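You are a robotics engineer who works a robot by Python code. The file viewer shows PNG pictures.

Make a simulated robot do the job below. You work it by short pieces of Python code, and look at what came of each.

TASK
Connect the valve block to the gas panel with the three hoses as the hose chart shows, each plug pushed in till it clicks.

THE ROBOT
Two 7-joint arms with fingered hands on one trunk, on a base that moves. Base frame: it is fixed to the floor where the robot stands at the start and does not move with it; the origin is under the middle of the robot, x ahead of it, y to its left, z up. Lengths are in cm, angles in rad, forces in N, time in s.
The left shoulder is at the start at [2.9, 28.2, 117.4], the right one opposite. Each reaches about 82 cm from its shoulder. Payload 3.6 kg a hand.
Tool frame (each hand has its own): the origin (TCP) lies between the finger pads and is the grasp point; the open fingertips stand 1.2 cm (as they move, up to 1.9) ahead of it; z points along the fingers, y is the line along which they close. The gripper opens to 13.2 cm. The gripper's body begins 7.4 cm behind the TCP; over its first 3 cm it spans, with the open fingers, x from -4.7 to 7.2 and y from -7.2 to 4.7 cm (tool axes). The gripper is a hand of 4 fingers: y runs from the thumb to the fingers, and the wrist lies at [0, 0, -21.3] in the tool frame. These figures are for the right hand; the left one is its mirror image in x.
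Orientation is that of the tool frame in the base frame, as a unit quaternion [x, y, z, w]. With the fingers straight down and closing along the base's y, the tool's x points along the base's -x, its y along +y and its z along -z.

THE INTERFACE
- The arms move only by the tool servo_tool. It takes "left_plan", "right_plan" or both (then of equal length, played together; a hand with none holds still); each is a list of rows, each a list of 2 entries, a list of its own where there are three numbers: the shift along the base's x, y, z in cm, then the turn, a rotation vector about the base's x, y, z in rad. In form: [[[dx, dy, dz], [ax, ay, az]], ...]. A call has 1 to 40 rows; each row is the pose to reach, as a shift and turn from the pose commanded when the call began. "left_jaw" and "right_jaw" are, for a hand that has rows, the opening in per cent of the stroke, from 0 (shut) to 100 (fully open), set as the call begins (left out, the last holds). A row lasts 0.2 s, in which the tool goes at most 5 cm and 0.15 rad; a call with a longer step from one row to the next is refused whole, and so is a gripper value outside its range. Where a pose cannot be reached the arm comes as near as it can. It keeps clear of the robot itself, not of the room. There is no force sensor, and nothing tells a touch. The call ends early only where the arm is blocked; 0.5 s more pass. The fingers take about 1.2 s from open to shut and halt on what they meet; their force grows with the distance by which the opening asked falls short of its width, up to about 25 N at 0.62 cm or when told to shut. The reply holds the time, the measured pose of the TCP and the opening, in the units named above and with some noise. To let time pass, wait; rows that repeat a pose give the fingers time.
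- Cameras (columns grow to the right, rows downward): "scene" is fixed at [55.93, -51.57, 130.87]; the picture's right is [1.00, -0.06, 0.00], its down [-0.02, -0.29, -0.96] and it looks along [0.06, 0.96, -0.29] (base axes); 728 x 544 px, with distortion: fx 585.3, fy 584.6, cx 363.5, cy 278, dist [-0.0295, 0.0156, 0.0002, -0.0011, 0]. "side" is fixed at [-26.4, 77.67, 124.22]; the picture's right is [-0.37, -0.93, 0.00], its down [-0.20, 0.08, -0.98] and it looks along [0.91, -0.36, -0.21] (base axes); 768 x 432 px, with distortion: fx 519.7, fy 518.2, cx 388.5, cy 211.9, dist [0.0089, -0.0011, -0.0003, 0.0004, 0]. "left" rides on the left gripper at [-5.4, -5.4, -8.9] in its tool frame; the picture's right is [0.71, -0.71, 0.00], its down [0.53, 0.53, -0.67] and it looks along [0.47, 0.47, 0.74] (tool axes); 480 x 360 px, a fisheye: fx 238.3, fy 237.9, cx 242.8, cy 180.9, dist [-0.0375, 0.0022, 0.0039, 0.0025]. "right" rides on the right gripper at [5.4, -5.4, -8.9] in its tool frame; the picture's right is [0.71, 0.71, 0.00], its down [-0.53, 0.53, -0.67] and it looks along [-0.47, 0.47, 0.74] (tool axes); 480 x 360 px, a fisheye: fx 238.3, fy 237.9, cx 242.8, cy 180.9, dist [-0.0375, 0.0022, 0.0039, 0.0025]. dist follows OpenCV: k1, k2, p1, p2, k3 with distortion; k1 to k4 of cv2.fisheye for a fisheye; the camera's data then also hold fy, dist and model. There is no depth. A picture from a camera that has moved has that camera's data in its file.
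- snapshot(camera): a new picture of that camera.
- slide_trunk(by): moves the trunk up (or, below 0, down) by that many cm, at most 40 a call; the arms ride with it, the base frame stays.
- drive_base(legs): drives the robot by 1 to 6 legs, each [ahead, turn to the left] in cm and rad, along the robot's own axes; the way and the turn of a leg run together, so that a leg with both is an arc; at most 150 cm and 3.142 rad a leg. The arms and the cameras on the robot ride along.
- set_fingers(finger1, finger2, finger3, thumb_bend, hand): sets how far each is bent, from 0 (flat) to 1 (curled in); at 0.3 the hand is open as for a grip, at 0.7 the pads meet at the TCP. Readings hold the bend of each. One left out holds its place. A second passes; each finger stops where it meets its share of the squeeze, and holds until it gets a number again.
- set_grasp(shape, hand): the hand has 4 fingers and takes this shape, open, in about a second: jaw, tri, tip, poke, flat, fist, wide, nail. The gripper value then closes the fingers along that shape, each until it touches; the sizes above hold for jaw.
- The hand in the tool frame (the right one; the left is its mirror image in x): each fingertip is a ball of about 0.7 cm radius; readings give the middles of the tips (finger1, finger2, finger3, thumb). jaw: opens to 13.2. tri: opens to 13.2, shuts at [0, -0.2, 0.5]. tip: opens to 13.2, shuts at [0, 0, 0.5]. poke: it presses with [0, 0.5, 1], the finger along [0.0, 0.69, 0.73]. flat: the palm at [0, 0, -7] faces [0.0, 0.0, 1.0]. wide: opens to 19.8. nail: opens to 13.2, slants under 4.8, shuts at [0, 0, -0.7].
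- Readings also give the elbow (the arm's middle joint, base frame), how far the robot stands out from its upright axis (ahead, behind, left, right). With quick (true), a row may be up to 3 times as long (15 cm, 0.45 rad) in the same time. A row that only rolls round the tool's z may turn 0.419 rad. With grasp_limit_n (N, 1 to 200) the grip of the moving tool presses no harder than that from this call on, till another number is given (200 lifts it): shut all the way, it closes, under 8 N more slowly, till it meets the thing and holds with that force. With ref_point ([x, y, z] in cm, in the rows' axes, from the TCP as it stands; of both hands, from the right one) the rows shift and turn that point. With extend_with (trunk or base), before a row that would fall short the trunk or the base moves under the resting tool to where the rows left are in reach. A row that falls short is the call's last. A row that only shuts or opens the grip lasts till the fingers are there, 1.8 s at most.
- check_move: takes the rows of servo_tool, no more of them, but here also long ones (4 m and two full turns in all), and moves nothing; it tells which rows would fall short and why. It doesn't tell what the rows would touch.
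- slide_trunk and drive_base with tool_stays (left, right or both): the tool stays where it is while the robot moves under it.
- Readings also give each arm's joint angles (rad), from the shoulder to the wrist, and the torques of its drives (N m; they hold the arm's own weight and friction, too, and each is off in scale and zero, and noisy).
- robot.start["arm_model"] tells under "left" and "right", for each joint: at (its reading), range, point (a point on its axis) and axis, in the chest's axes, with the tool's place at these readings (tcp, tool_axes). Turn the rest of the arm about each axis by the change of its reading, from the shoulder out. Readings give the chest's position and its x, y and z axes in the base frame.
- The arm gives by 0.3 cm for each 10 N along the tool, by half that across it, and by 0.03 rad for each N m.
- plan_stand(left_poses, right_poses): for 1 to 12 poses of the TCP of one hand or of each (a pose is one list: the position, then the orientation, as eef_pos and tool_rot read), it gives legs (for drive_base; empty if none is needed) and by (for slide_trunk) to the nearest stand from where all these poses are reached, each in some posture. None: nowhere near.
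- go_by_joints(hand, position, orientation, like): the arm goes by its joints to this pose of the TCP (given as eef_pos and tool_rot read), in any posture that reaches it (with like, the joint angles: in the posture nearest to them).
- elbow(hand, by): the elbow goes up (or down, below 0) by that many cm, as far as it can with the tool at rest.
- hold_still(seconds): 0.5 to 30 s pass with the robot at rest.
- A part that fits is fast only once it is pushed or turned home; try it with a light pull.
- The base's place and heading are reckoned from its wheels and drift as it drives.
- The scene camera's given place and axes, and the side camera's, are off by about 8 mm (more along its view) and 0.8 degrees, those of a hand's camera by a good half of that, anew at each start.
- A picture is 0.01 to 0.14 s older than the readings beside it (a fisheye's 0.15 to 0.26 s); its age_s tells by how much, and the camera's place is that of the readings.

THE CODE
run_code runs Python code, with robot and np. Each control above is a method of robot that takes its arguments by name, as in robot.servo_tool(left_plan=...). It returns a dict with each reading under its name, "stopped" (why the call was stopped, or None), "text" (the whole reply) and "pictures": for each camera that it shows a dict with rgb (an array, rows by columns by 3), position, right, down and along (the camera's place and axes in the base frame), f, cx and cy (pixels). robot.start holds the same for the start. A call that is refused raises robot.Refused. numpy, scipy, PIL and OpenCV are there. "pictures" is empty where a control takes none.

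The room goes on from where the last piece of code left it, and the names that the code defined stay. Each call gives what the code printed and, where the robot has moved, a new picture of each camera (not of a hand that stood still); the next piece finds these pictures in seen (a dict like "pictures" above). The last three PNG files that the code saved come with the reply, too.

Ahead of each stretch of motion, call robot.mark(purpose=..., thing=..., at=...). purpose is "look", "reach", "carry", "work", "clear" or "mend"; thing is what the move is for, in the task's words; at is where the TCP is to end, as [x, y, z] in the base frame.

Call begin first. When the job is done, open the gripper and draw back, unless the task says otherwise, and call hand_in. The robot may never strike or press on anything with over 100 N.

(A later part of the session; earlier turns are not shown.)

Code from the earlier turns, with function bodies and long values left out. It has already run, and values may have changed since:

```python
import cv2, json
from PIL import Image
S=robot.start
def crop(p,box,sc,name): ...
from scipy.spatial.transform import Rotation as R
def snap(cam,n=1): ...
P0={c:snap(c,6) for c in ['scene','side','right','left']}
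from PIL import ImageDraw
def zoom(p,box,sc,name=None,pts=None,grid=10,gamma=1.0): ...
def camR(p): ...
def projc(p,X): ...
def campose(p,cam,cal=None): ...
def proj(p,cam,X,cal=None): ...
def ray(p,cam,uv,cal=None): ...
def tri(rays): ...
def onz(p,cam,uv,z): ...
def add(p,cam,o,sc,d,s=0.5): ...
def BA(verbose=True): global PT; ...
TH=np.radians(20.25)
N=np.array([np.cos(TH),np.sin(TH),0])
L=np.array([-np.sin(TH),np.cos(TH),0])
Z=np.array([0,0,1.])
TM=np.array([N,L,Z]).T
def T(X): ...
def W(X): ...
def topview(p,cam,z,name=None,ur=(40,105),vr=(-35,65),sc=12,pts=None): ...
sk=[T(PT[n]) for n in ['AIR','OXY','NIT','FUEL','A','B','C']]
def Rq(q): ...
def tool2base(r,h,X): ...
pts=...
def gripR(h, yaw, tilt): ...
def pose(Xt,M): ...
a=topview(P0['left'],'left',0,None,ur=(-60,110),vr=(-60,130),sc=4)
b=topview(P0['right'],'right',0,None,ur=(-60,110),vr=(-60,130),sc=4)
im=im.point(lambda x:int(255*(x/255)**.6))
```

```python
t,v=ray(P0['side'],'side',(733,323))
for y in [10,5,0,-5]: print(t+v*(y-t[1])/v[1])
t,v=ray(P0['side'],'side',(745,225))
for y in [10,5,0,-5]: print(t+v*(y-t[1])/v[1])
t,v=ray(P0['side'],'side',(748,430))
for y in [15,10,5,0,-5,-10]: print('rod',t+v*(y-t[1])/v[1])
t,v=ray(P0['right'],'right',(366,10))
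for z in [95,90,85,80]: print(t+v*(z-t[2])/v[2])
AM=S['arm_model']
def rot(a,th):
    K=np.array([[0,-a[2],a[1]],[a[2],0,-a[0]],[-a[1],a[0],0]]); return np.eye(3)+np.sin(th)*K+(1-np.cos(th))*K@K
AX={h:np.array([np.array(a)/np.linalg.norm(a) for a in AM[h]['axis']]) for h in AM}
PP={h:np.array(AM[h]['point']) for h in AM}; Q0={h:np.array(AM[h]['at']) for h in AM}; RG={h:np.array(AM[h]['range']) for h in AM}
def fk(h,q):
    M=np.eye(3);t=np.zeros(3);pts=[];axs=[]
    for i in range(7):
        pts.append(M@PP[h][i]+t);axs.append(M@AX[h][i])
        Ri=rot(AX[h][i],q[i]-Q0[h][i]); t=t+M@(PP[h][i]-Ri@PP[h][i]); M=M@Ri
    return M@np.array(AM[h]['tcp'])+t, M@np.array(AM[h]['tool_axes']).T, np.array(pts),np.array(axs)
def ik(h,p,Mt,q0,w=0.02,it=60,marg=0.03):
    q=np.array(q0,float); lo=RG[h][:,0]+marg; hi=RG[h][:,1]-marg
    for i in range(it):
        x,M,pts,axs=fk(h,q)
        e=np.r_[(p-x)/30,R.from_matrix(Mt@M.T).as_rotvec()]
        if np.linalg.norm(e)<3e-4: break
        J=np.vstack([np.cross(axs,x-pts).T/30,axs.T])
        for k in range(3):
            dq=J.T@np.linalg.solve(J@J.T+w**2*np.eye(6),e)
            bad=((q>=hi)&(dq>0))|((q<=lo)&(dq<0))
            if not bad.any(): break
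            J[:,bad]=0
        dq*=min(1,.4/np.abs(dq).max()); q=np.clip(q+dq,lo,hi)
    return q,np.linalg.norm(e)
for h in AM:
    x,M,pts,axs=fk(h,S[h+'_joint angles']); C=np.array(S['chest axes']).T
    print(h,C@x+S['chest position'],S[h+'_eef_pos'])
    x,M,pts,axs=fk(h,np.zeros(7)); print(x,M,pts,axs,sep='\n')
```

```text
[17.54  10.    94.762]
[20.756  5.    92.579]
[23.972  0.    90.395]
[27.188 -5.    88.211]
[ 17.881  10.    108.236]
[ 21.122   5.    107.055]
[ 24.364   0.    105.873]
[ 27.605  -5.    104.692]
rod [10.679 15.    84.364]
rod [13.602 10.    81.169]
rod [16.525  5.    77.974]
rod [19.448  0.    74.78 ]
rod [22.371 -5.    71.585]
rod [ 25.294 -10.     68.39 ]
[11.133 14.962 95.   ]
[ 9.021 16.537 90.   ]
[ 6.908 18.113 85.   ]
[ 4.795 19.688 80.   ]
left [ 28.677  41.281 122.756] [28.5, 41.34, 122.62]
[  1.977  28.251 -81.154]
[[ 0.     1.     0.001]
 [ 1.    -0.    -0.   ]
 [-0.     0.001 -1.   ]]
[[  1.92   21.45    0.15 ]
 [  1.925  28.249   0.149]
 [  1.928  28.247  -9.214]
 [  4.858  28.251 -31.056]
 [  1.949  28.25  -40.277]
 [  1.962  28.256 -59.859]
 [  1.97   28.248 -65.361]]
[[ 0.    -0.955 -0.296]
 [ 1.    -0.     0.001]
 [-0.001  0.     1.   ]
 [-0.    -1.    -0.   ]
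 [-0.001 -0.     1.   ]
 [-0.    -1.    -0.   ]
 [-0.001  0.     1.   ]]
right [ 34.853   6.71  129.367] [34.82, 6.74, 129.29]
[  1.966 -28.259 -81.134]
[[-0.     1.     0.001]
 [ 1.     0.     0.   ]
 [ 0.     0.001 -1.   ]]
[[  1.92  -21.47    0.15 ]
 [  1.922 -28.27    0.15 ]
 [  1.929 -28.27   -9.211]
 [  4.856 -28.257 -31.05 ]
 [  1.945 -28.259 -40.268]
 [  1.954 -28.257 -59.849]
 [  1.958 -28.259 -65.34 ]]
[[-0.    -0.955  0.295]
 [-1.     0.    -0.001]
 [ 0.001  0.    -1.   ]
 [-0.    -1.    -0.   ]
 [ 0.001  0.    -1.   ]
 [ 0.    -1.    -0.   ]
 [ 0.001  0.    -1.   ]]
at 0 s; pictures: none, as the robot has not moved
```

```python
def plane(p,cam,a,b):
    t,v=ray(p,cam,a);_,w=ray(p,cam,b);n=np.cross(v,w);n/=np.linalg.norm(n);return n,n@t
pl=[plane(P0['right'],'right',(277,8),(363,7)),plane(P0['left'],'left',(314,0.5),(420,54)),plane(P0['side'],'side',(765,358),(747,432))]
for z in [20,60,80,85,90,95]:
    A=np.array([n[:2] for n,d in pl]);b=np.array([d-n[2]*z for n,d in pl]);x=np.linalg.lstsq(A,b,rcond=None)[0];print(z,x,A@x-b)
print(tri([ray(P0['right'],'right',(366,9)),ray(P0['side'],'side',(765,357)),ray(P0['left'],'left',(421,55))]))
rng=np.random.default_rng(0)
def chestT(u,v,hd,z):  # chest pose in base frame
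    return W([u,v,z]),rot(Z,TH+hd)@rot(np.array([0,1.,0]),.0215)
def sols(h,Xt,M,ch,n=12):
    c,C=ch; p=C.T@(W(Xt)-c); Mt=C.T@M; out=[]
    for k in range(n):
        q0=np.array([.6,.5,0,1.,0,0,0])+rng.normal(size=7)*np.array([.6,.5,1,.3,1.5,1,2])
        q,e=ik(h,p,Mt,np.clip(q0,RG[h][:,0]+.05,RG[h][:,1]-.05))
        if e<1e-3: out.append(q)
    return out
import time
t0=time.time()
for tl in [0,.2]:
  ch=chestT(28,12,0,117.2)
  for h,v in [('left',47),('left',23),('left',-3.7),('right',23),('right',-3.7),('right',-19.5)]:
    s=sols(h,[86.3,v,90.5],gripR(h,0,tl),ch,8)
    print(tl,h,v,len(s)); 
    for q in s[:4]: print('   ',q,T(ch[1]@fk(h,q)[2][3]+ch[0]))
print(time.time()-t0)
```

```text
20 [17.982  9.883] [-0.373  0.171  0.346]
60 [13.647 12.739] [-0.134  0.061  0.124]
80 [11.479 14.166] [-0.014  0.007  0.013]
85 [10.937 14.523] [ 0.016 -0.007 -0.015]
90 [10.395 14.88 ] [ 0.046 -0.021 -0.042]
95 [ 9.853 15.237] [ 0.075 -0.035 -0.07 ]
(array([10.111, 15.091, 94.514]), [np.float64(0.6324195037157588), np.float64(0.07457058028206182), np.float64(0.6239766167394254)])
0 left 47 8
    [ 1.166  0.803 -0.96   1.009 -1.815  1.572  2.739] [ 58.526  55.123 112.459]
    [ 0.999  0.596 -0.386  0.999  0.815 -1.822 -0.541] [ 58.235  51.826 106.569]
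    [ 0.967  0.465 -0.117  0.997  0.524 -1.913 -0.66 ] [ 58.348  49.049 104.516]
    [ 1.131  0.018  0.865  1.007 -0.609 -1.89  -1.208] [ 59.979  37.004 105.037]
0 left 23 7
    [ 1.632  0.373 -1.775  0.827  1.969 -1.252 -0.09 ] [ 63.297  38.679 119.742]
    [ 1.319  0.3   -0.936  0.822  1.16  -1.62  -0.093] [ 62.409  39.349 111.545]
    [ 1.866 -0.276  2.492  0.817 -1.985 -1.24  -0.882] [ 58.542  22.98  120.03 ]
    [ 1.181  0.102 -0.349  0.813 -2.598  1.819  2.872] [ 60.736  35.753 107.126]
0 left -3.7 0
0 right 23 0
0 right -3.7 6
    [ 1.28  -0.324  0.967  0.936 -0.814 -1.79  -0.916] [ 57.725  -2.076 107.49 ]
    [ 1.781 -0.32   2.192  0.936 -1.712 -1.339 -1.058] [ 58.444   1.088 118.014]
    [ 1.883 -0.227  2.518  0.93  -1.987 -1.203 -1.016] [ 59.122  -0.044 121.039]
    [ 1.204 -0.264  0.737  0.932 -0.613 -1.854 -0.839] [ 57.934  -3.843 106.042]
0 right -19.5 6
    [ 0.981  0.441 -0.196  1.025 -2.564  1.91   2.576] [ 58.66  -24.032 104.49 ]
    [ 1.066  0.643 -0.632  1.031 -2.116  1.739  2.747] [ 58.87  -28.112 108.446]
    [ 1.777  0.699 -2.357  1.033  2.469 -0.984 -0.529] [ 61.421 -24.14  125.826]
    [ 1.109 -0.025  0.771  1.033 -0.548 -1.918 -1.123] [ 59.451 -11.677 104.328]
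0.2 left 47 6
    [ 0.812  0.386  0.047  1.285 -2.787  1.877  2.444] [55.579 48.457 99.793]
    [ 1.805  0.886 -2.328  1.297 -0.949  0.712  2.775] [ 59.009  53.01  127.81 ]
    [ 1.222 -0.198  1.238  1.305  2.279  1.668  1.676] [ 58.903  30.582 105.735]
    [ 0.817  0.51  -0.13   1.285 -2.584  1.819  2.568] [ 55.345  51.487 101.196]
0.2 left 23 5
    [ 1.031 -0.332  0.416  1.145  2.691  1.792  2.435] [ 54.902  26.524 102.021]
    [ 1.022 -0.314  0.379  1.144  2.726  1.801  2.455] [ 55.032  26.985 101.836]
    [ 1.101  0.279 -0.651  1.15   0.732 -1.695 -0.038] [ 60.315  41.182 105.513]
    [ 1.02   0.124 -0.368  1.144 -2.719  1.799  2.94 ] [ 58.779  37.801 102.632]
0.2 left -3.7 0
0.2 right 23 0
0.2 right -3.7 5
    [ 1.99   0.372 -2.535  1.234 -0.561  0.624  2.947] [ 61.537 -12.895 129.568]
    [ 1.287  0.588 -1.155  1.246  1.221 -1.415  0.11 ] [ 61.542 -24.057 112.756]
    [ 0.981 -0.265  0.415  1.231 -0.409 -1.838 -0.789] [ 55.154  -4.753 100.774]
    [ 1.202  0.539 -0.987  1.243  1.088 -1.514  0.065] [ 61.042 -23.546 110.15 ]
0.2 right -19.5 7
    [ 1.019 -0.148  0.803  1.32   2.585  1.826  1.919] [ 57.092  -8.842 101.338]
    [ 1.911 -0.058  2.532  1.315  1.385  0.945  1.542] [ 60.854  -4.255 123.829]
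    [ 0.84   0.501 -0.227  1.309  0.603 -1.809 -0.468] [ 55.863 -26.818 101.492]
    [ 0.886  0.039  0.439  1.312 -0.185 -1.915 -0.98 ] [ 56.373 -14.594  98.983]
3.5069282054901123
at 0 s; pictures: none, as the robot has not moved
```

```python
TL=0.09
KEY=[('ri',[82.2,38.3,87],60),('A',[85.2,-3.7,91.4],0),('ro',[77,36,87],55),('FUEL',[85.2,23.1,91.4],0),('bi',[73.1,-11.6,87],-90),('C',[85.2,-19.5,91.4],0),('bo',[69.1,-11.6,87],-90),('OXY',[85.2,39,91.4],0),('ki',[59.2,40.7,87],90),('B',[85.2,-11.6,91.4],0),('ko',[55.4,40.8,87],90),('AIR',[85.2,46.9,91.4],0)]
def clear(u,v,hd):
    c,s=np.cos(hd),np.sin(hd); Rm=np.array([[c,-s],[s,c]])
    rod=44.8-max((Rm@np.array([11.8,y]))[0]+u for y in(14.5,-14.5))
    lg=np.array([[49,-29],[49,-35],[54,-29],[49,-38],[49,-44]])
    d=(lg-[u,v])@Rm; e=np.maximum(np.abs(d)-[25,20.5],0); return rod,np.linalg.norm(e,axis=1).min()
res=[]
for hd in [-10,-15,-20,-25,-30,-35,-40]:
  for u in np.arange(20,32,.5):
    for v in np.arange(-18,0,1.):
        cl=clear(u,v,np.radians(hd))
        if min(cl)<3: continue
        c,C=chestT(u,v,np.radians(hd),117.2); m=0
        sh=C@np.array([1.92,28.25,.15])+c
        ds=[np.linalg.norm(W(p)-21.3*gripR('left',np.radians(y),TL)[:,2]-sh) for n,p,y in KEY]
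        res.append((max(ds),hd,u,v,cl,T(sh)))
for hd in [-10,-15,-20,-25,-30,-35,-40]:
    print(sorted([r for r in res if r[1]==hd],key=lambda r:r[0])[0])
topview(P0['scene'],'scene',86.0,'a.png',ur=(66,77),vr=(-20,-6),sc=70)
topview(P0['left'],'left',86.0,'b.png',ur=(52,63),vr=(35,49),sc=70)
topview(P0['right'],'right',86.0,'c.png',ur=(66,77),vr=(-20,-6),sc=70)
```

```text
(np.float64(63.239830664066425), -10, np.float64(23.0), np.float64(-14.0), (np.float64(7.661369938285453), np.float64(3.2097242433213644)), array([ 29.799,  13.487, 117.309]))
(np.float64(60.34841975023826), -15, np.float64(24.0), np.float64(-13.0), (np.float64(5.649199095802437), np.float64(3.289250378867038)), array([ 33.169,  13.79 , 117.309]))
(np.float64(57.69444814488435), -20, np.float64(25.0), np.float64(-12.0), (np.float64(3.752334996504082), np.float64(3.36696533539817)), array([ 36.469,  13.889, 117.309]))
(np.float64(56.25544842130471), -25, np.float64(24.5), np.float64(-11.0), (np.float64(3.477603317727386), np.float64(4.811669493730513)), array([ 38.182,  13.791, 117.309]))
(np.float64(55.038141937506424), -30, np.float64(24.0), np.float64(-10.0), (np.float64(3.33090023534362), np.float64(6.150635094610969)), array([ 39.79 ,  13.504, 117.309]))
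(np.float64(53.95776173684379), -35, np.float64(23.5), np.float64(-8.0), (np.float64(3.3171475502997225), np.float64(7.93348229274126)), array([ 41.279,  14.038, 117.309]))
(np.float64(52.88392096888634), -40, np.float64(23.0), np.float64(-7.0), (np.float64(3.4402552307412364), np.float64(9.058482934197293)), array([ 42.632,  13.405, 117.309]))
at 0 s; pictures: a.png, b.png, c.png
```

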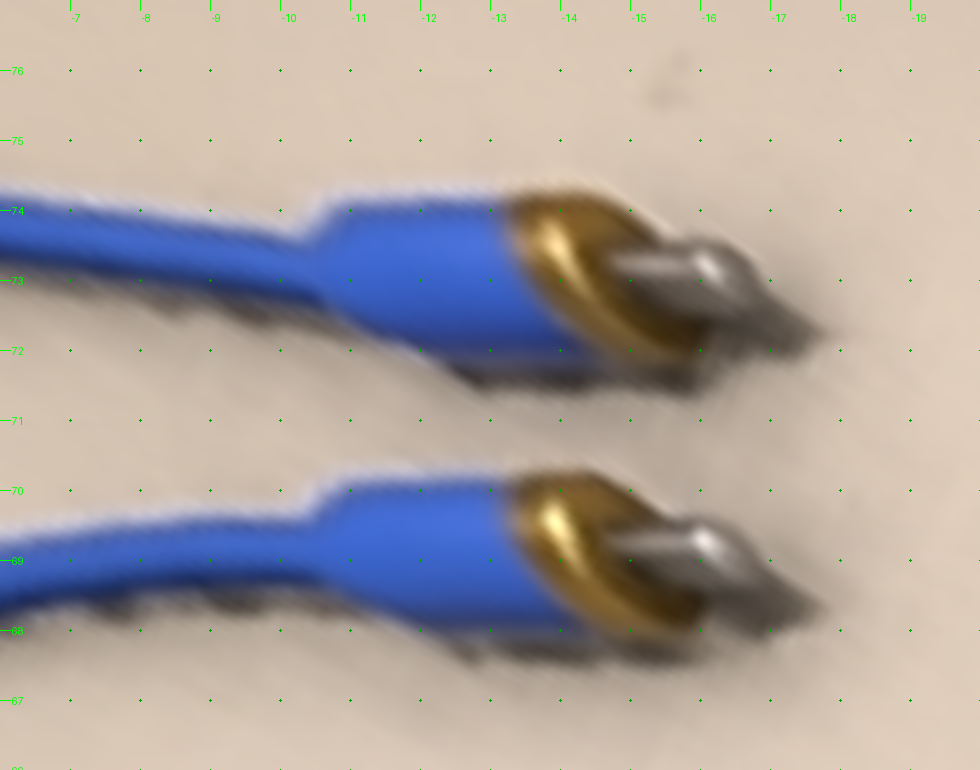

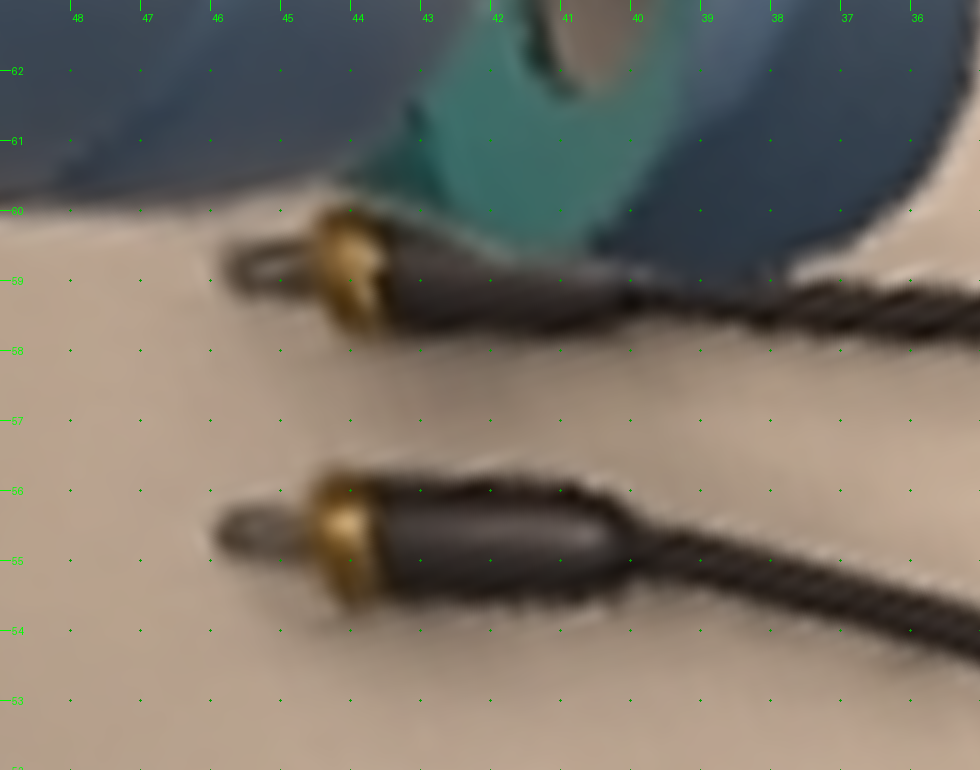

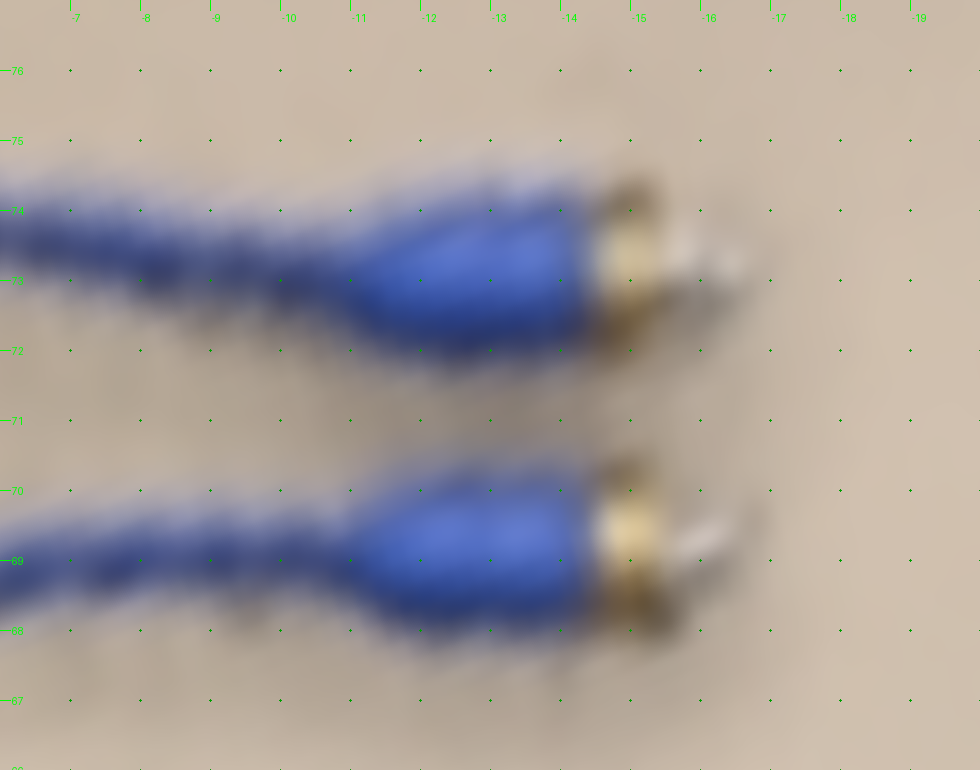

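```python
ch=chestT(24,-10,np.radians(-30),117.2)
for n,p,y in KEY:
    s=[q for q in sols('left',p,gripR('left',np.radians(y),TL),ch,14) if q[5]<0]
    s=sorted(s,key=lambda q:abs(q[2]+.9))[:2]
    for q in s: print(n,q,T(ch[1]@fk('left',q)[2][3]+ch[0]))
q0=np.array(S['left_joint angles']); C0=np.array(S['chest axes']).T; c0=np.array(S['chest position'])
for tgt in ([78,31,104],[76,31,110]):
  out=[]
  for q in sols('left',tgt,gripR('left',np.radians(60),TL),ch,60):
    if q[5]>0: continue
    X=np.array([C0@fk('left',q0+(q-q0)*s)[0]+c0 for s in np.linspace(0,1,21)])
    a,b=X[0],X[-1]; s=np.clip((X-a)@(b-a)/((b-a)@(b-a)),0,1); dev=np.linalg.norm(X-a-np.outer(s,b-a),axis=1).max()
    out.append((dev,X[:,2].min(),q,X[10],b))
  for o in sorted(out,key=lambda o:o[0])[:5]: print(o)
```

```text
ri [-0.19   1.819 -0.44   1.465  1.844 -0.956  0.534] [ 56.687  39.172 123.33 ]
ri [-1.116  2.239  0.006  1.396  2.574 -0.622  0.175] [ 61.7    31.781 129.006]
A [ 1.069  1.136 -1.058  1.631  1.38  -1.471  0.442] [ 70.716  22.276 114.908]
A [ 0.748  0.844 -0.438  1.615  0.997 -1.865  0.284] [ 68.351  19.696 104.385]
ro [-0.193  2.052 -0.684  1.753  1.971 -0.656  0.539] [ 56.563  36.908 129.61 ]
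ro [-0.704  1.483  0.378  1.721  1.433 -1.25   0.636] [ 49.79   43.293 117.021]
FUEL [ 0.702  1.775 -1.057  1.702  1.699 -1.089 -0.12 ] [ 60.202  36.674 123.609]
FUEL [ 0.871  1.786 -1.253  1.707  1.716 -1.059 -0.125] [ 60.379  36.36  124.338]
bi [ 0.873  0.909 -0.906  1.877  1.225 -1.556 -0.809] [ 69.681  19.041 107.042]
bi [ 0.915  0.936 -0.968  1.879  1.254 -1.51  -0.793] [ 70.111  19.113 108.274]
C [ 1.237  0.655 -1.037  1.191  1.245 -1.574  0.464] [ 71.536   6.956 112.383]
C [ 0.998  0.357 -0.366  1.178  0.605 -1.91   0.21 ] [ 67.395   3.061 103.829]
bo [ 0.89   0.927 -0.977  2.013  1.219 -1.539 -0.666] [ 69.815  19.25  107.528]
bo [ 0.643  0.7   -0.617  2.001  1.014 -1.85  -0.819] [65.69  17.642 99.271]
OXY [-0.354  1.74  -0.058  1.319  1.852 -1.128 -0.642] [ 55.849  39.995 121.797]
OXY [-0.044  1.127  0.551  1.341  0.998 -1.796 -0.739] [ 55.319  37.87  105.179]
ki [-0.278  2.338 -1.223  2.169  2.823 -0.076  0.214] [ 55.528  32.783 136.291]
ki [-0.278  2.337 -1.223  2.169  2.82  -0.076  0.217] [ 55.523  32.788 136.29 ]
B [ 0.893  0.651 -0.502  1.443  0.894 -1.879  0.314] [ 69.245  12.317 104.308]
B [ 0.857  0.576 -0.39   1.44   0.777 -1.946  0.25 ] [ 68.312  11.069 102.609]
ko [ 0.745  0.404  2.045  2.241 -0.922 -1.959 -1.189] [63.994 13.78  96.626]
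ko [ 0.755  0.409  2.051  2.241 -0.929 -1.95  -1.197] [64.213 13.745 96.868]
AIR [-0.122  1.767 -0.452  1.028  2.095 -1.107 -0.979] [ 56.915  39.334 121.863]
AIR [-0.268  1.607  0.     1.017  1.771 -1.273 -0.913] [ 55.568  40.544 118.049]
(np.float64(24.879255964859997), np.float64(103.99335452577199), array([ 0.033,  2.455, -0.702,  1.832,  2.384, -0.91 ,  0.454]), array([ 50.264,  38.698, 129.057]), array([ 26.856,  62.526, 103.993]))
(np.float64(26.268314562097018), np.float64(103.99332063588923), array([ 0.64 ,  2.235, -0.987,  1.861,  2.002, -1.188,  0.687]), array([ 49.855,  40.971, 133.66 ]), array([ 26.856,  62.526, 103.993]))
(np.float64(26.45509933927545), np.float64(103.99338085494882), array([ 0.725,  2.22 , -1.045,  1.864,  1.972, -1.217,  0.7  ]), array([ 49.779,  41.361, 134.172]), array([ 26.856,  62.526, 103.993]))
(np.float64(26.545924279111734), np.float64(103.99330874119916), array([ 0.767,  2.214, -1.073,  1.866,  1.958, -1.23 ,  0.706]), array([ 49.74 ,  41.553, 134.414]), array([ 26.856,  62.526, 103.993]))
(np.float64(27.81991267088974), np.float64(103.9933904006019), array([-1.109,  1.664,  1.116,  1.778,  1.69 , -1.562,  0.811]), array([ 51.47 ,  39.645, 135.976]), array([ 26.856,  62.526, 103.993]))
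(np.float64(25.51430906207867), np.float64(109.99366979693697), array([ 0.265,  2.535, -0.787,  1.852,  2.388, -1.083,  0.439]), array([ 50.109,  39.518, 132.865]), array([ 25.124,  61.526, 109.994]))
(np.float64(25.551206582736704), np.float64(109.99480964898504), array([ 0.277,  2.528, -0.788,  1.852,  2.377, -1.09 ,  0.447]), array([ 50.09 ,  39.534, 132.994]), array([ 25.124,  61.526, 109.995]))
(np.float64(25.617627992264545), np.float64(109.993603632725), array([ 0.297,  2.518, -0.792,  1.853,  2.359, -1.101,  0.46 ]), array([ 50.057,  39.567, 133.218]), array([ 25.124,  61.526, 109.994]))
(np.float64(25.943981201737223), np.float64(109.99357727763164), array([ 0.394,  2.469, -0.814,  1.858,  2.279, -1.157,  0.518]), array([ 49.906,  39.786, 134.279]), array([ 25.124,  61.526, 109.994]))
(np.float64(26.07317006752851), np.float64(109.99354704376361), array([ 0.432,  2.451, -0.825,  1.86 ,  2.251, -1.178,  0.538]), array([ 49.848,  39.895, 134.679]), array([ 25.124,  61.526, 109.994]))
at 0 s; pictures: none, as the robot has not moved
```

```python
LAST=S
def show(r,h='left'):
    print('t',r['time'],'stop',r['stopped'],'T',T(r[h+'_eef_pos']),'w',r[h+'_width'],'q',r[h+'_joint angles'],'elb',T(r[h+'_elbow']))
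c,C=ch
Rz=rot(Z,-(TH+np.radians(-30))+0.002)
p_ready=Rz@(W([77,32,108])-c*[1,1,0])+[.38,-.15,0]
M_ready=Rz@gripR('left',np.radians(60),TL)
print(p_ready)
robot.mark(purpose='reach',thing='red hose plug',at=list(map(float,p_ready)))
try:
    r=robot.go_by_joints(hand='left',position=list(map(float,p_ready)),orientation=list(map(float,R.from_matrix(M_ready).as_quat())),like=[0.2,2.2,-0.7,1.8,2.1,-1.1,0.5])
    LAST=r; show(r); print(r['text'])
except robot.Refused as e: print('refused',e)
```

```text
[ 25.154  62.773 108.   ]
t 5.2 stop None T [ 45.283  50.168 108.01 ] w 13.18 q [0.464, 2.393, -0.874, 1.843, 2.189, -1.164, 0.55] elb [ 17.076  48.337 138.64 ]
time: 5.2
left_eef_pos: [25.12, 62.74, 108.01]
left_tool_rot: [0.381, 0.924, 0.042, -0.018]
left_width: 13.18
left_shape: jaw
left_bend: [0.3, 0.3, 0.3, 0.3]
left_fingertips: [[-7.28, 0.07, 0.54], [0.06, 7.25, 0.5], [7.27, -0.02, 0.5], [0.02, -7.29, 0.44]]
left_joint angles: [0.464, 2.393, -0.874, 1.843, 2.189, -1.164, 0.55]
left_joint torques: [3.17, 9.8, 4.23, -2.6, 0.0, -0.15, -0.04]
left_elbow: [-0.71, 51.26, 138.64]
right_eef_pos: [34.8, 6.74, 129.24]
right_tool_rot: [0.0, 1.0, 0.0, -0.001]
right_width: 13.17
right_shape: jaw
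right_bend: [0.3, 0.3, 0.3, 0.3]
right_fingertips: [[7.2, 0.02, 0.51], [0.03, 7.17, 0.5], [-7.22, 0.06, 0.54], [-0.04, -7.29, 0.56]]
right_joint angles: [2.192, 0.267, -0.974, 1.045, 1.986, -2.011, -0.126]
right_joint torques: [12.33, 7.59, 4.64, -1.48, 0.11, 0.11, -0.06]
right_elbow: [28.62, -18.42, 137.32]
trunk travel left (down, up): [-45.0, 22.6]
robot x, y, heading: [0.38, -0.15, 0.002]
stands out: [42.8, 25.0, 69.0, 34.8]
chest position: [0.58, 0.02, 117.2]
chest axes: [[0.9998, -0.0001, -0.0215], [0.0001, 1.0, -0.0001], [0.0215, 0.0001, 0.9998]]
at 5 s; pictures: scene, left, side
```

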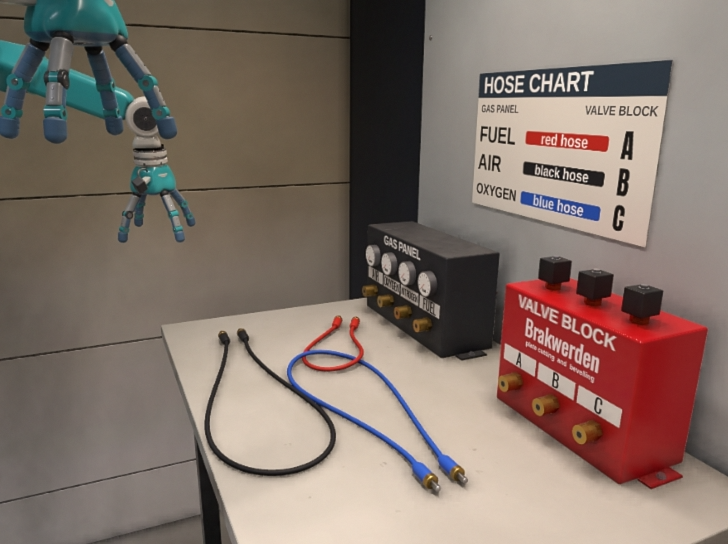

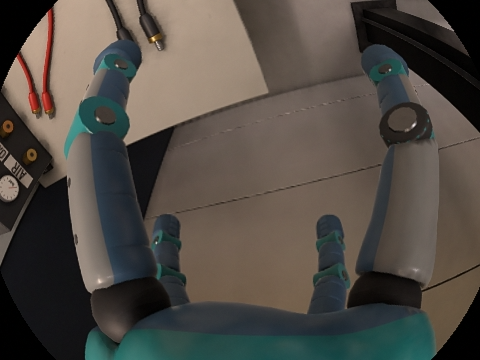

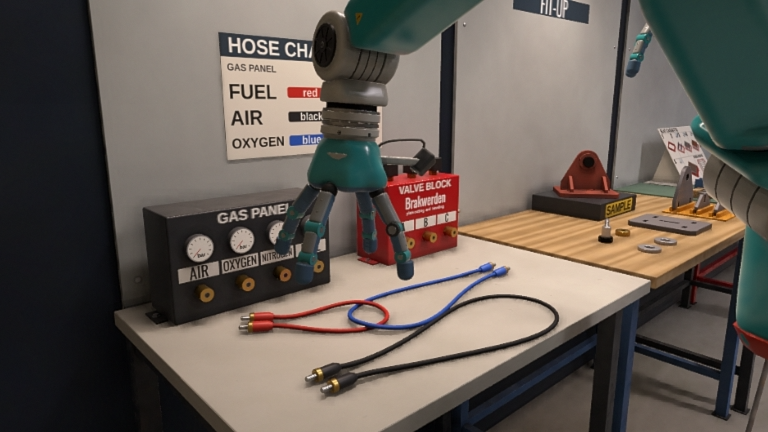

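```python
P1={c:snap(c,6) for c in ['left','scene','side']}; R1=LAST
robot.mark(purpose='reach',thing='red hose plug',at=list(map(float,W([77,32,108]))))
r=robot.drive_base(legs=[[13,0],[12.5,-0.172]]); LAST=r; show(r); print(r['text'])
P2={c:snap(c,6) for c in ['left','right','scene','side']}; R2=r
zoom(P1['left'],(0,0,200,220),5,'a.png',gamma=.8,pts=proj(P1['left'],'left',[PT[n] for n in ['AIR','OXY','gA','ri','ro','ko','gBFL']]))
```

```text
t 8.0 stop None T [ 77.552  31.836 108.04 ] w 13.18 q [0.464, 2.393, -0.873, 1.843, 2.189, -1.164, 0.552] elb [ 49.502  34.765 138.39 ]
time: 8.0
left_eef_pos: [61.74, 56.71, 108.04]
left_tool_rot: [0.46, 0.887, 0.045, -0.014]
left_width: 13.18
left_shape: jaw
left_bend: [0.3, 0.3, 0.3, 0.3]
left_fingertips: [[-7.28, 0.07, 0.54], [0.06, 7.25, 0.5], [7.27, -0.02, 0.5], [0.02, -7.29, 0.44]]
left_joint angles: [0.464, 2.393, -0.873, 1.843, 2.189, -1.164, 0.552]
left_joint torques: [2.61, 8.78, 3.91, -2.24, -0.05, 0.02, -0.02]
left_elbow: [34.41, 49.75, 138.39]
right_eef_pos: [61.44, -0.35, 129.37]
right_tool_rot: [0.088, 0.996, -0.001, 0.0]
right_width: 13.17
right_shape: jaw
right_bend: [0.3, 0.3, 0.3, 0.3]
right_fingertips: [[7.2, 0.02, 0.51], [0.03, 7.17, 0.5], [-7.22, 0.06, 0.54], [-0.04, -7.29, 0.56]]
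right_joint angles: [2.192, 0.267, -0.972, 1.044, 1.984, -2.011, -0.127]
right_joint torques: [11.62, 8.1, 4.38, -1.35, 0.01, 0.2, -0.04]
right_elbow: [51.55, -23.74, 137.4]
trunk travel left (down, up): [-45.0, 22.6]
robot x, y, heading: [25.93, -1.06, -0.171]
stands out: [42.7, 25.8, 69.0, 34.8]
chest position: [26.46, -0.84, 117.17]
chest axes: [[0.9845, -0.1743, -0.0202], [0.1743, 0.9847, 0.0001], [0.0199, -0.0036, 0.9998]]
at 8 s; pictures: scene, right, left, side, a.png
```

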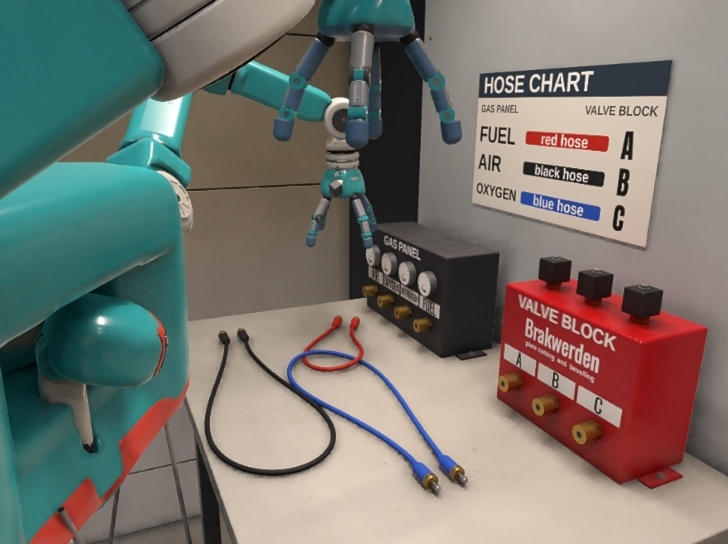

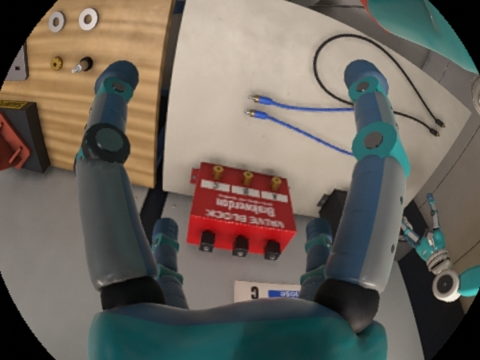

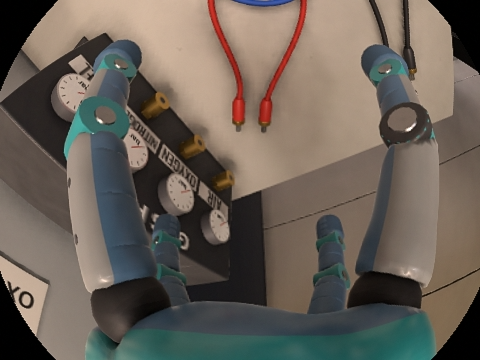

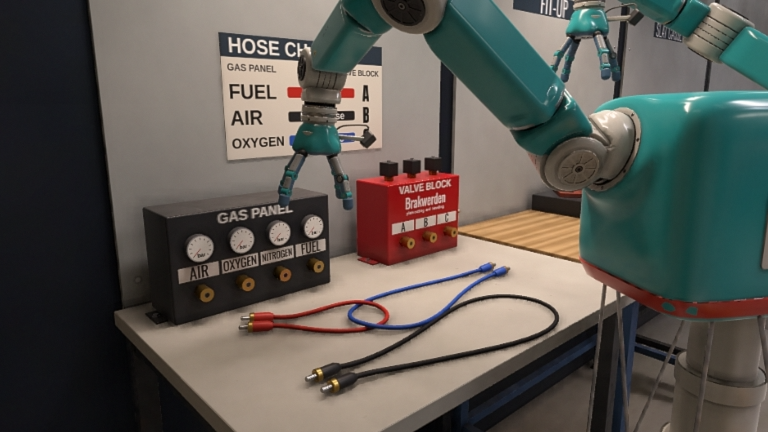

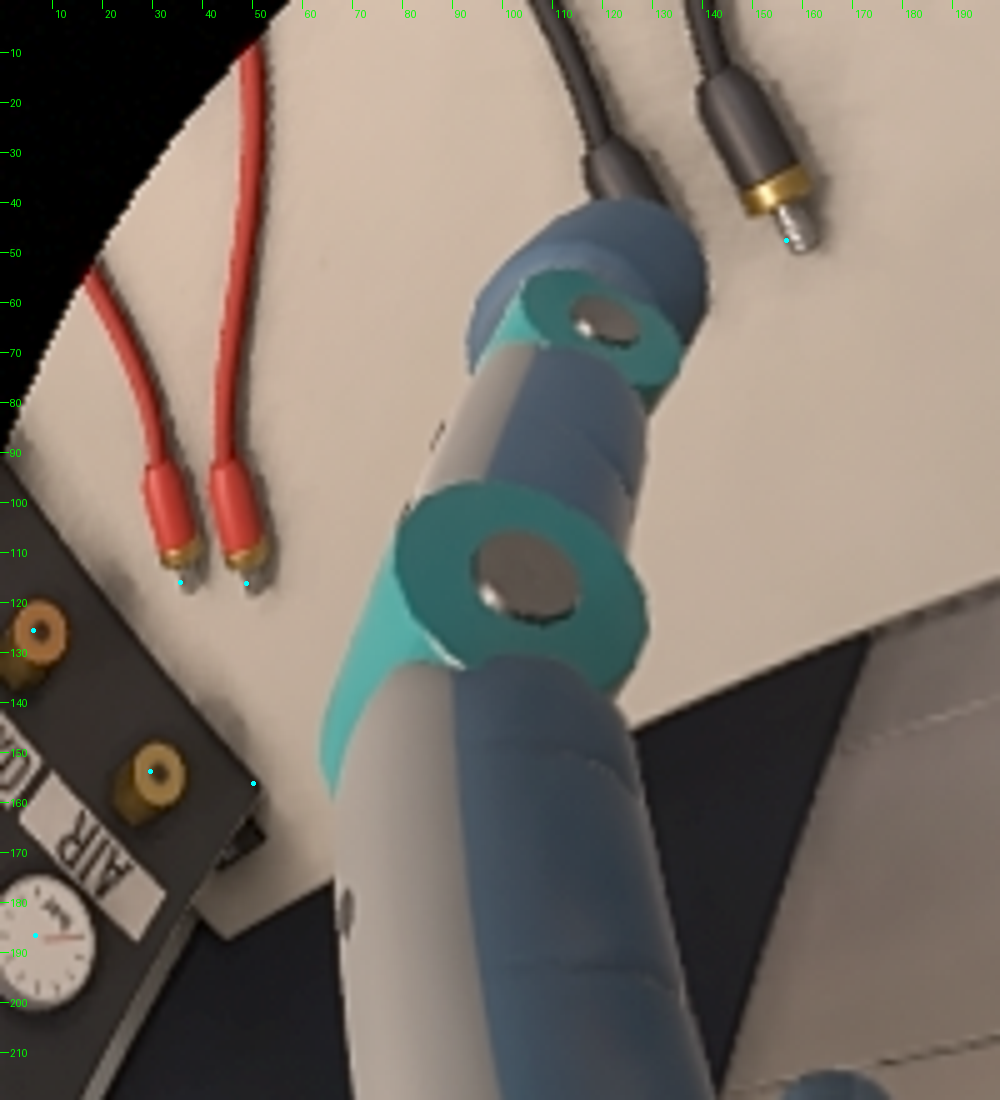

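```python
def pp(p,cam,names): return proj(p,cam,[PT[n] for n in names])
zoom(P2['left'],(120,70,290,255),6,'a.png',gamma=.8,pts=pp(P2['left'],'left',['AIR','OXY','NIT','gA','gO','ri','ro']))
zoom(P2['right'],(170,80,330,270),6,'b.png',gamma=.8,pts=pp(P2['right'],'right',['A','B','C','bi','bo','lABL','lATL','lCTR','lCBR','vBFL','vBFR','vTFL','vTFR']))
def tips(r,h): return tool2base(r,h,r[h+'_fingertips'])
zoom(P2['side'],(260,110,390,220),8,'c.png',gamma=.7,pts=proj(P2['side'],'side',tips(R2,'left')))
```

```text
at 8 s; pictures: a.png, b.png, c.png
```

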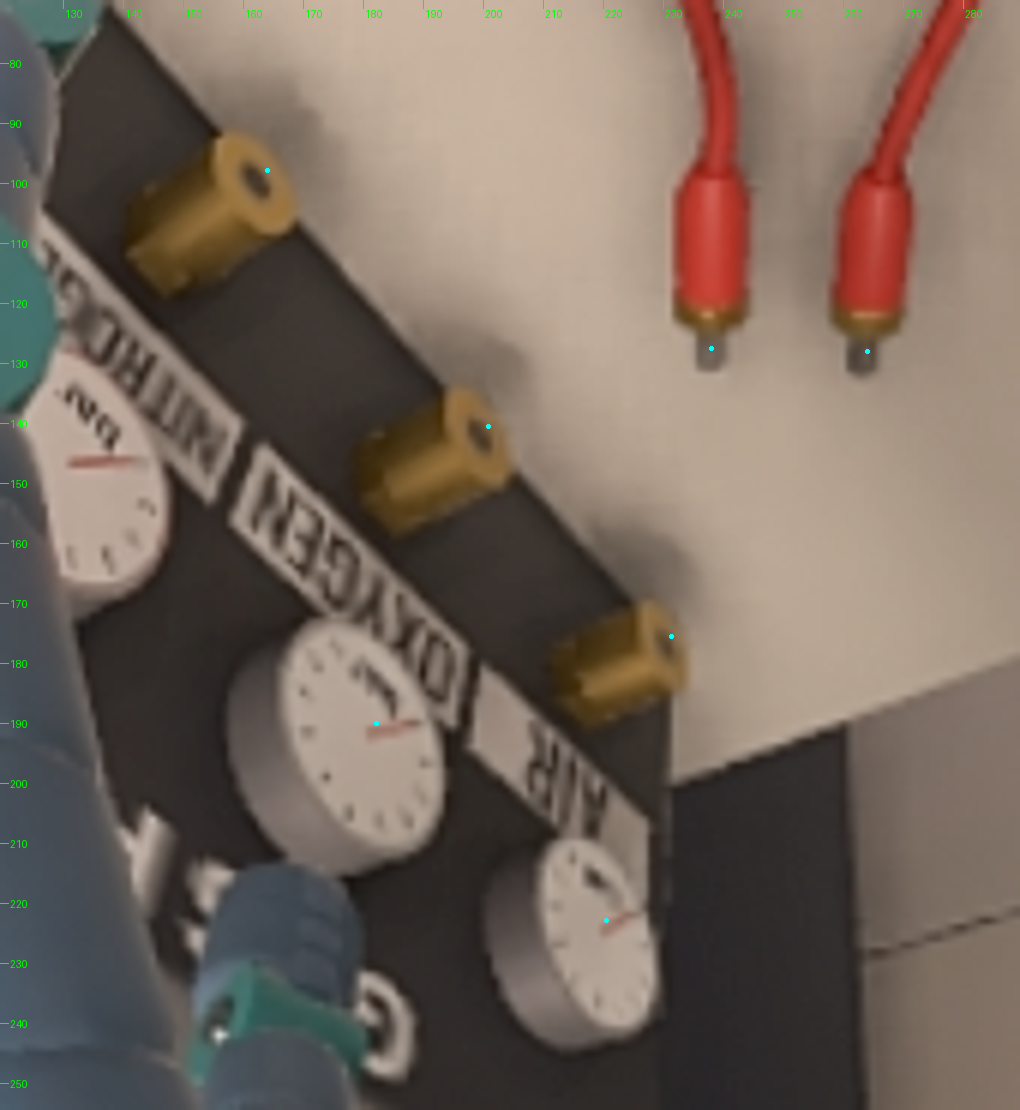

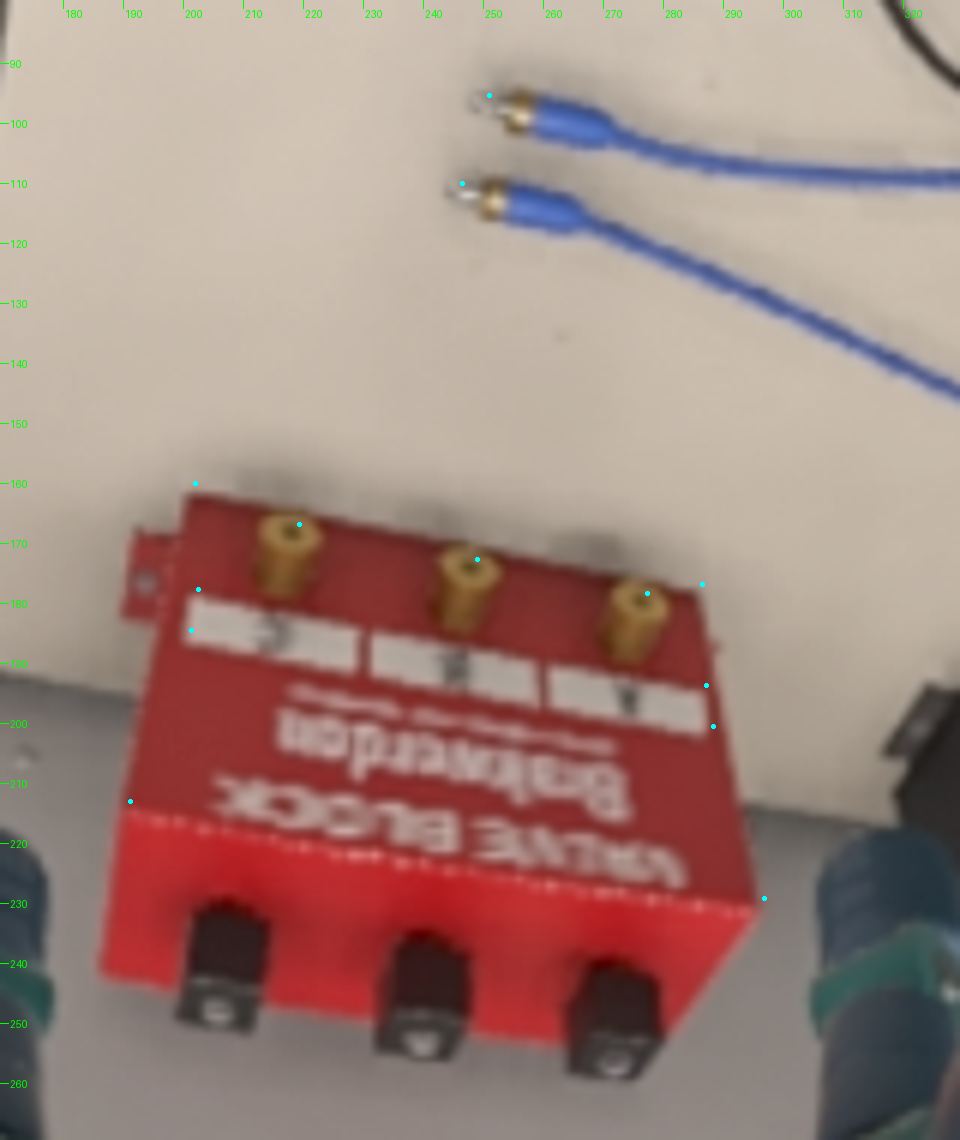

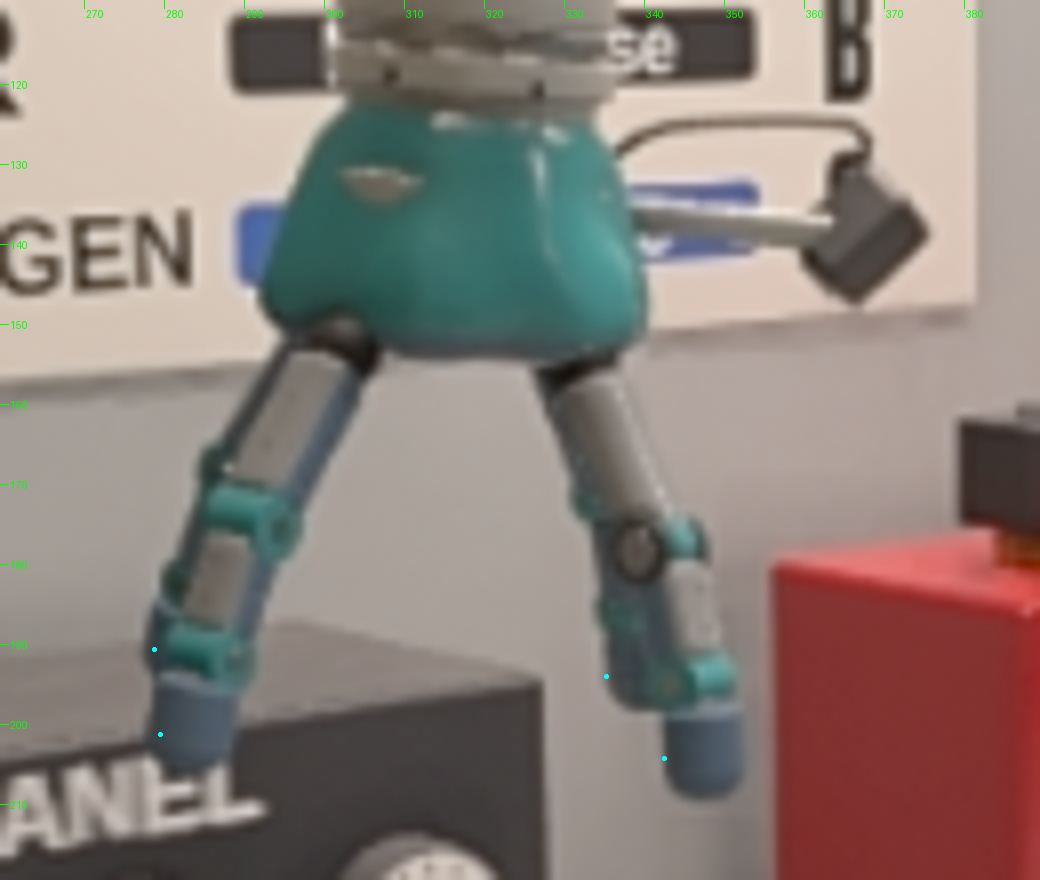

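```python
zoom(P1['side'],(260,200,430,295),7,'a.png',gamma=.7,pts=proj(P1['side'],'side',tips(R1,'left')))
zoom(P2['scene'],(260,90,480,260),6,'b.png',gamma=.7,pts=proj(P2['scene'],'scene',np.vstack([tips(R2,'left'),tips(R2,'right')])))
im=Image.new('RGB',(1400,600))
im.paste(zoom(P2['side'],(550,30,630,95),8,None,gamma=.7,pts=proj(P2['side'],'side',tips(R2,'right'))),(0,0))
im.paste(zoom(P1['scene'],(110,190,200,255),8,None,gamma=.7,pts=proj(P1['scene'],'scene',tips(R1,'left'))),(660,0));im.save('c.png')
for nm,p,c,r,h in [('side0',P0,'side',S,'right'),('scene0',P0,'scene',S,'right'),('scene0',P0,'scene',S,'left'),('side1',P1,'side',R1,'left'),('scene1',P1,'scene',R1,'left'),('side2',P2,'side',R2,'left'),('side2',P2,'side',R2,'right'),('scene2',P2,'scene',R2,'left'),('scene2',P2,'scene',R2,'right')]:
    print(nm,h,proj(p[c],c,tips(r,h)).round(1).tolist())
```

```text
side0 right [[712.9, 65.6], [633.0, 67.4], [630.4, 71.1], [702.2, 69.8]]
scene0 right [[9.9, 130.5], [113.0, 127.4], [166.2, 130.6], [56.4, 134.8]]
scene0 left [[183.2, 165.3], [147.5, 161.0], [86.3, 165.5], [119.5, 169.9]]
side1 left [[364.1, 247.5], [277.1, 248.9], [297.8, 277.4], [399.2, 273.0]]
scene1 left [[178.8, 237.9], [188.8, 222.3], [137.5, 222.9], [122.1, 238.1]]
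side2 left [[335.3, 194.0], [278.8, 190.7], [279.6, 201.3], [342.6, 204.3]]
side2 right [[602.4, 74.4], [549.1, 75.8], [562.4, 77.7], [613.1, 76.6]]
scene2 left [[371.4, 243.7], [375.0, 227.0], [323.5, 225.8], [314.7, 241.8]]
scene2 right [[293.5, 132.3], [381.0, 129.9], [460.1, 134.6], [368.6, 138.1]]
at 8 s; pictures: a.png, b.png, c.png
```

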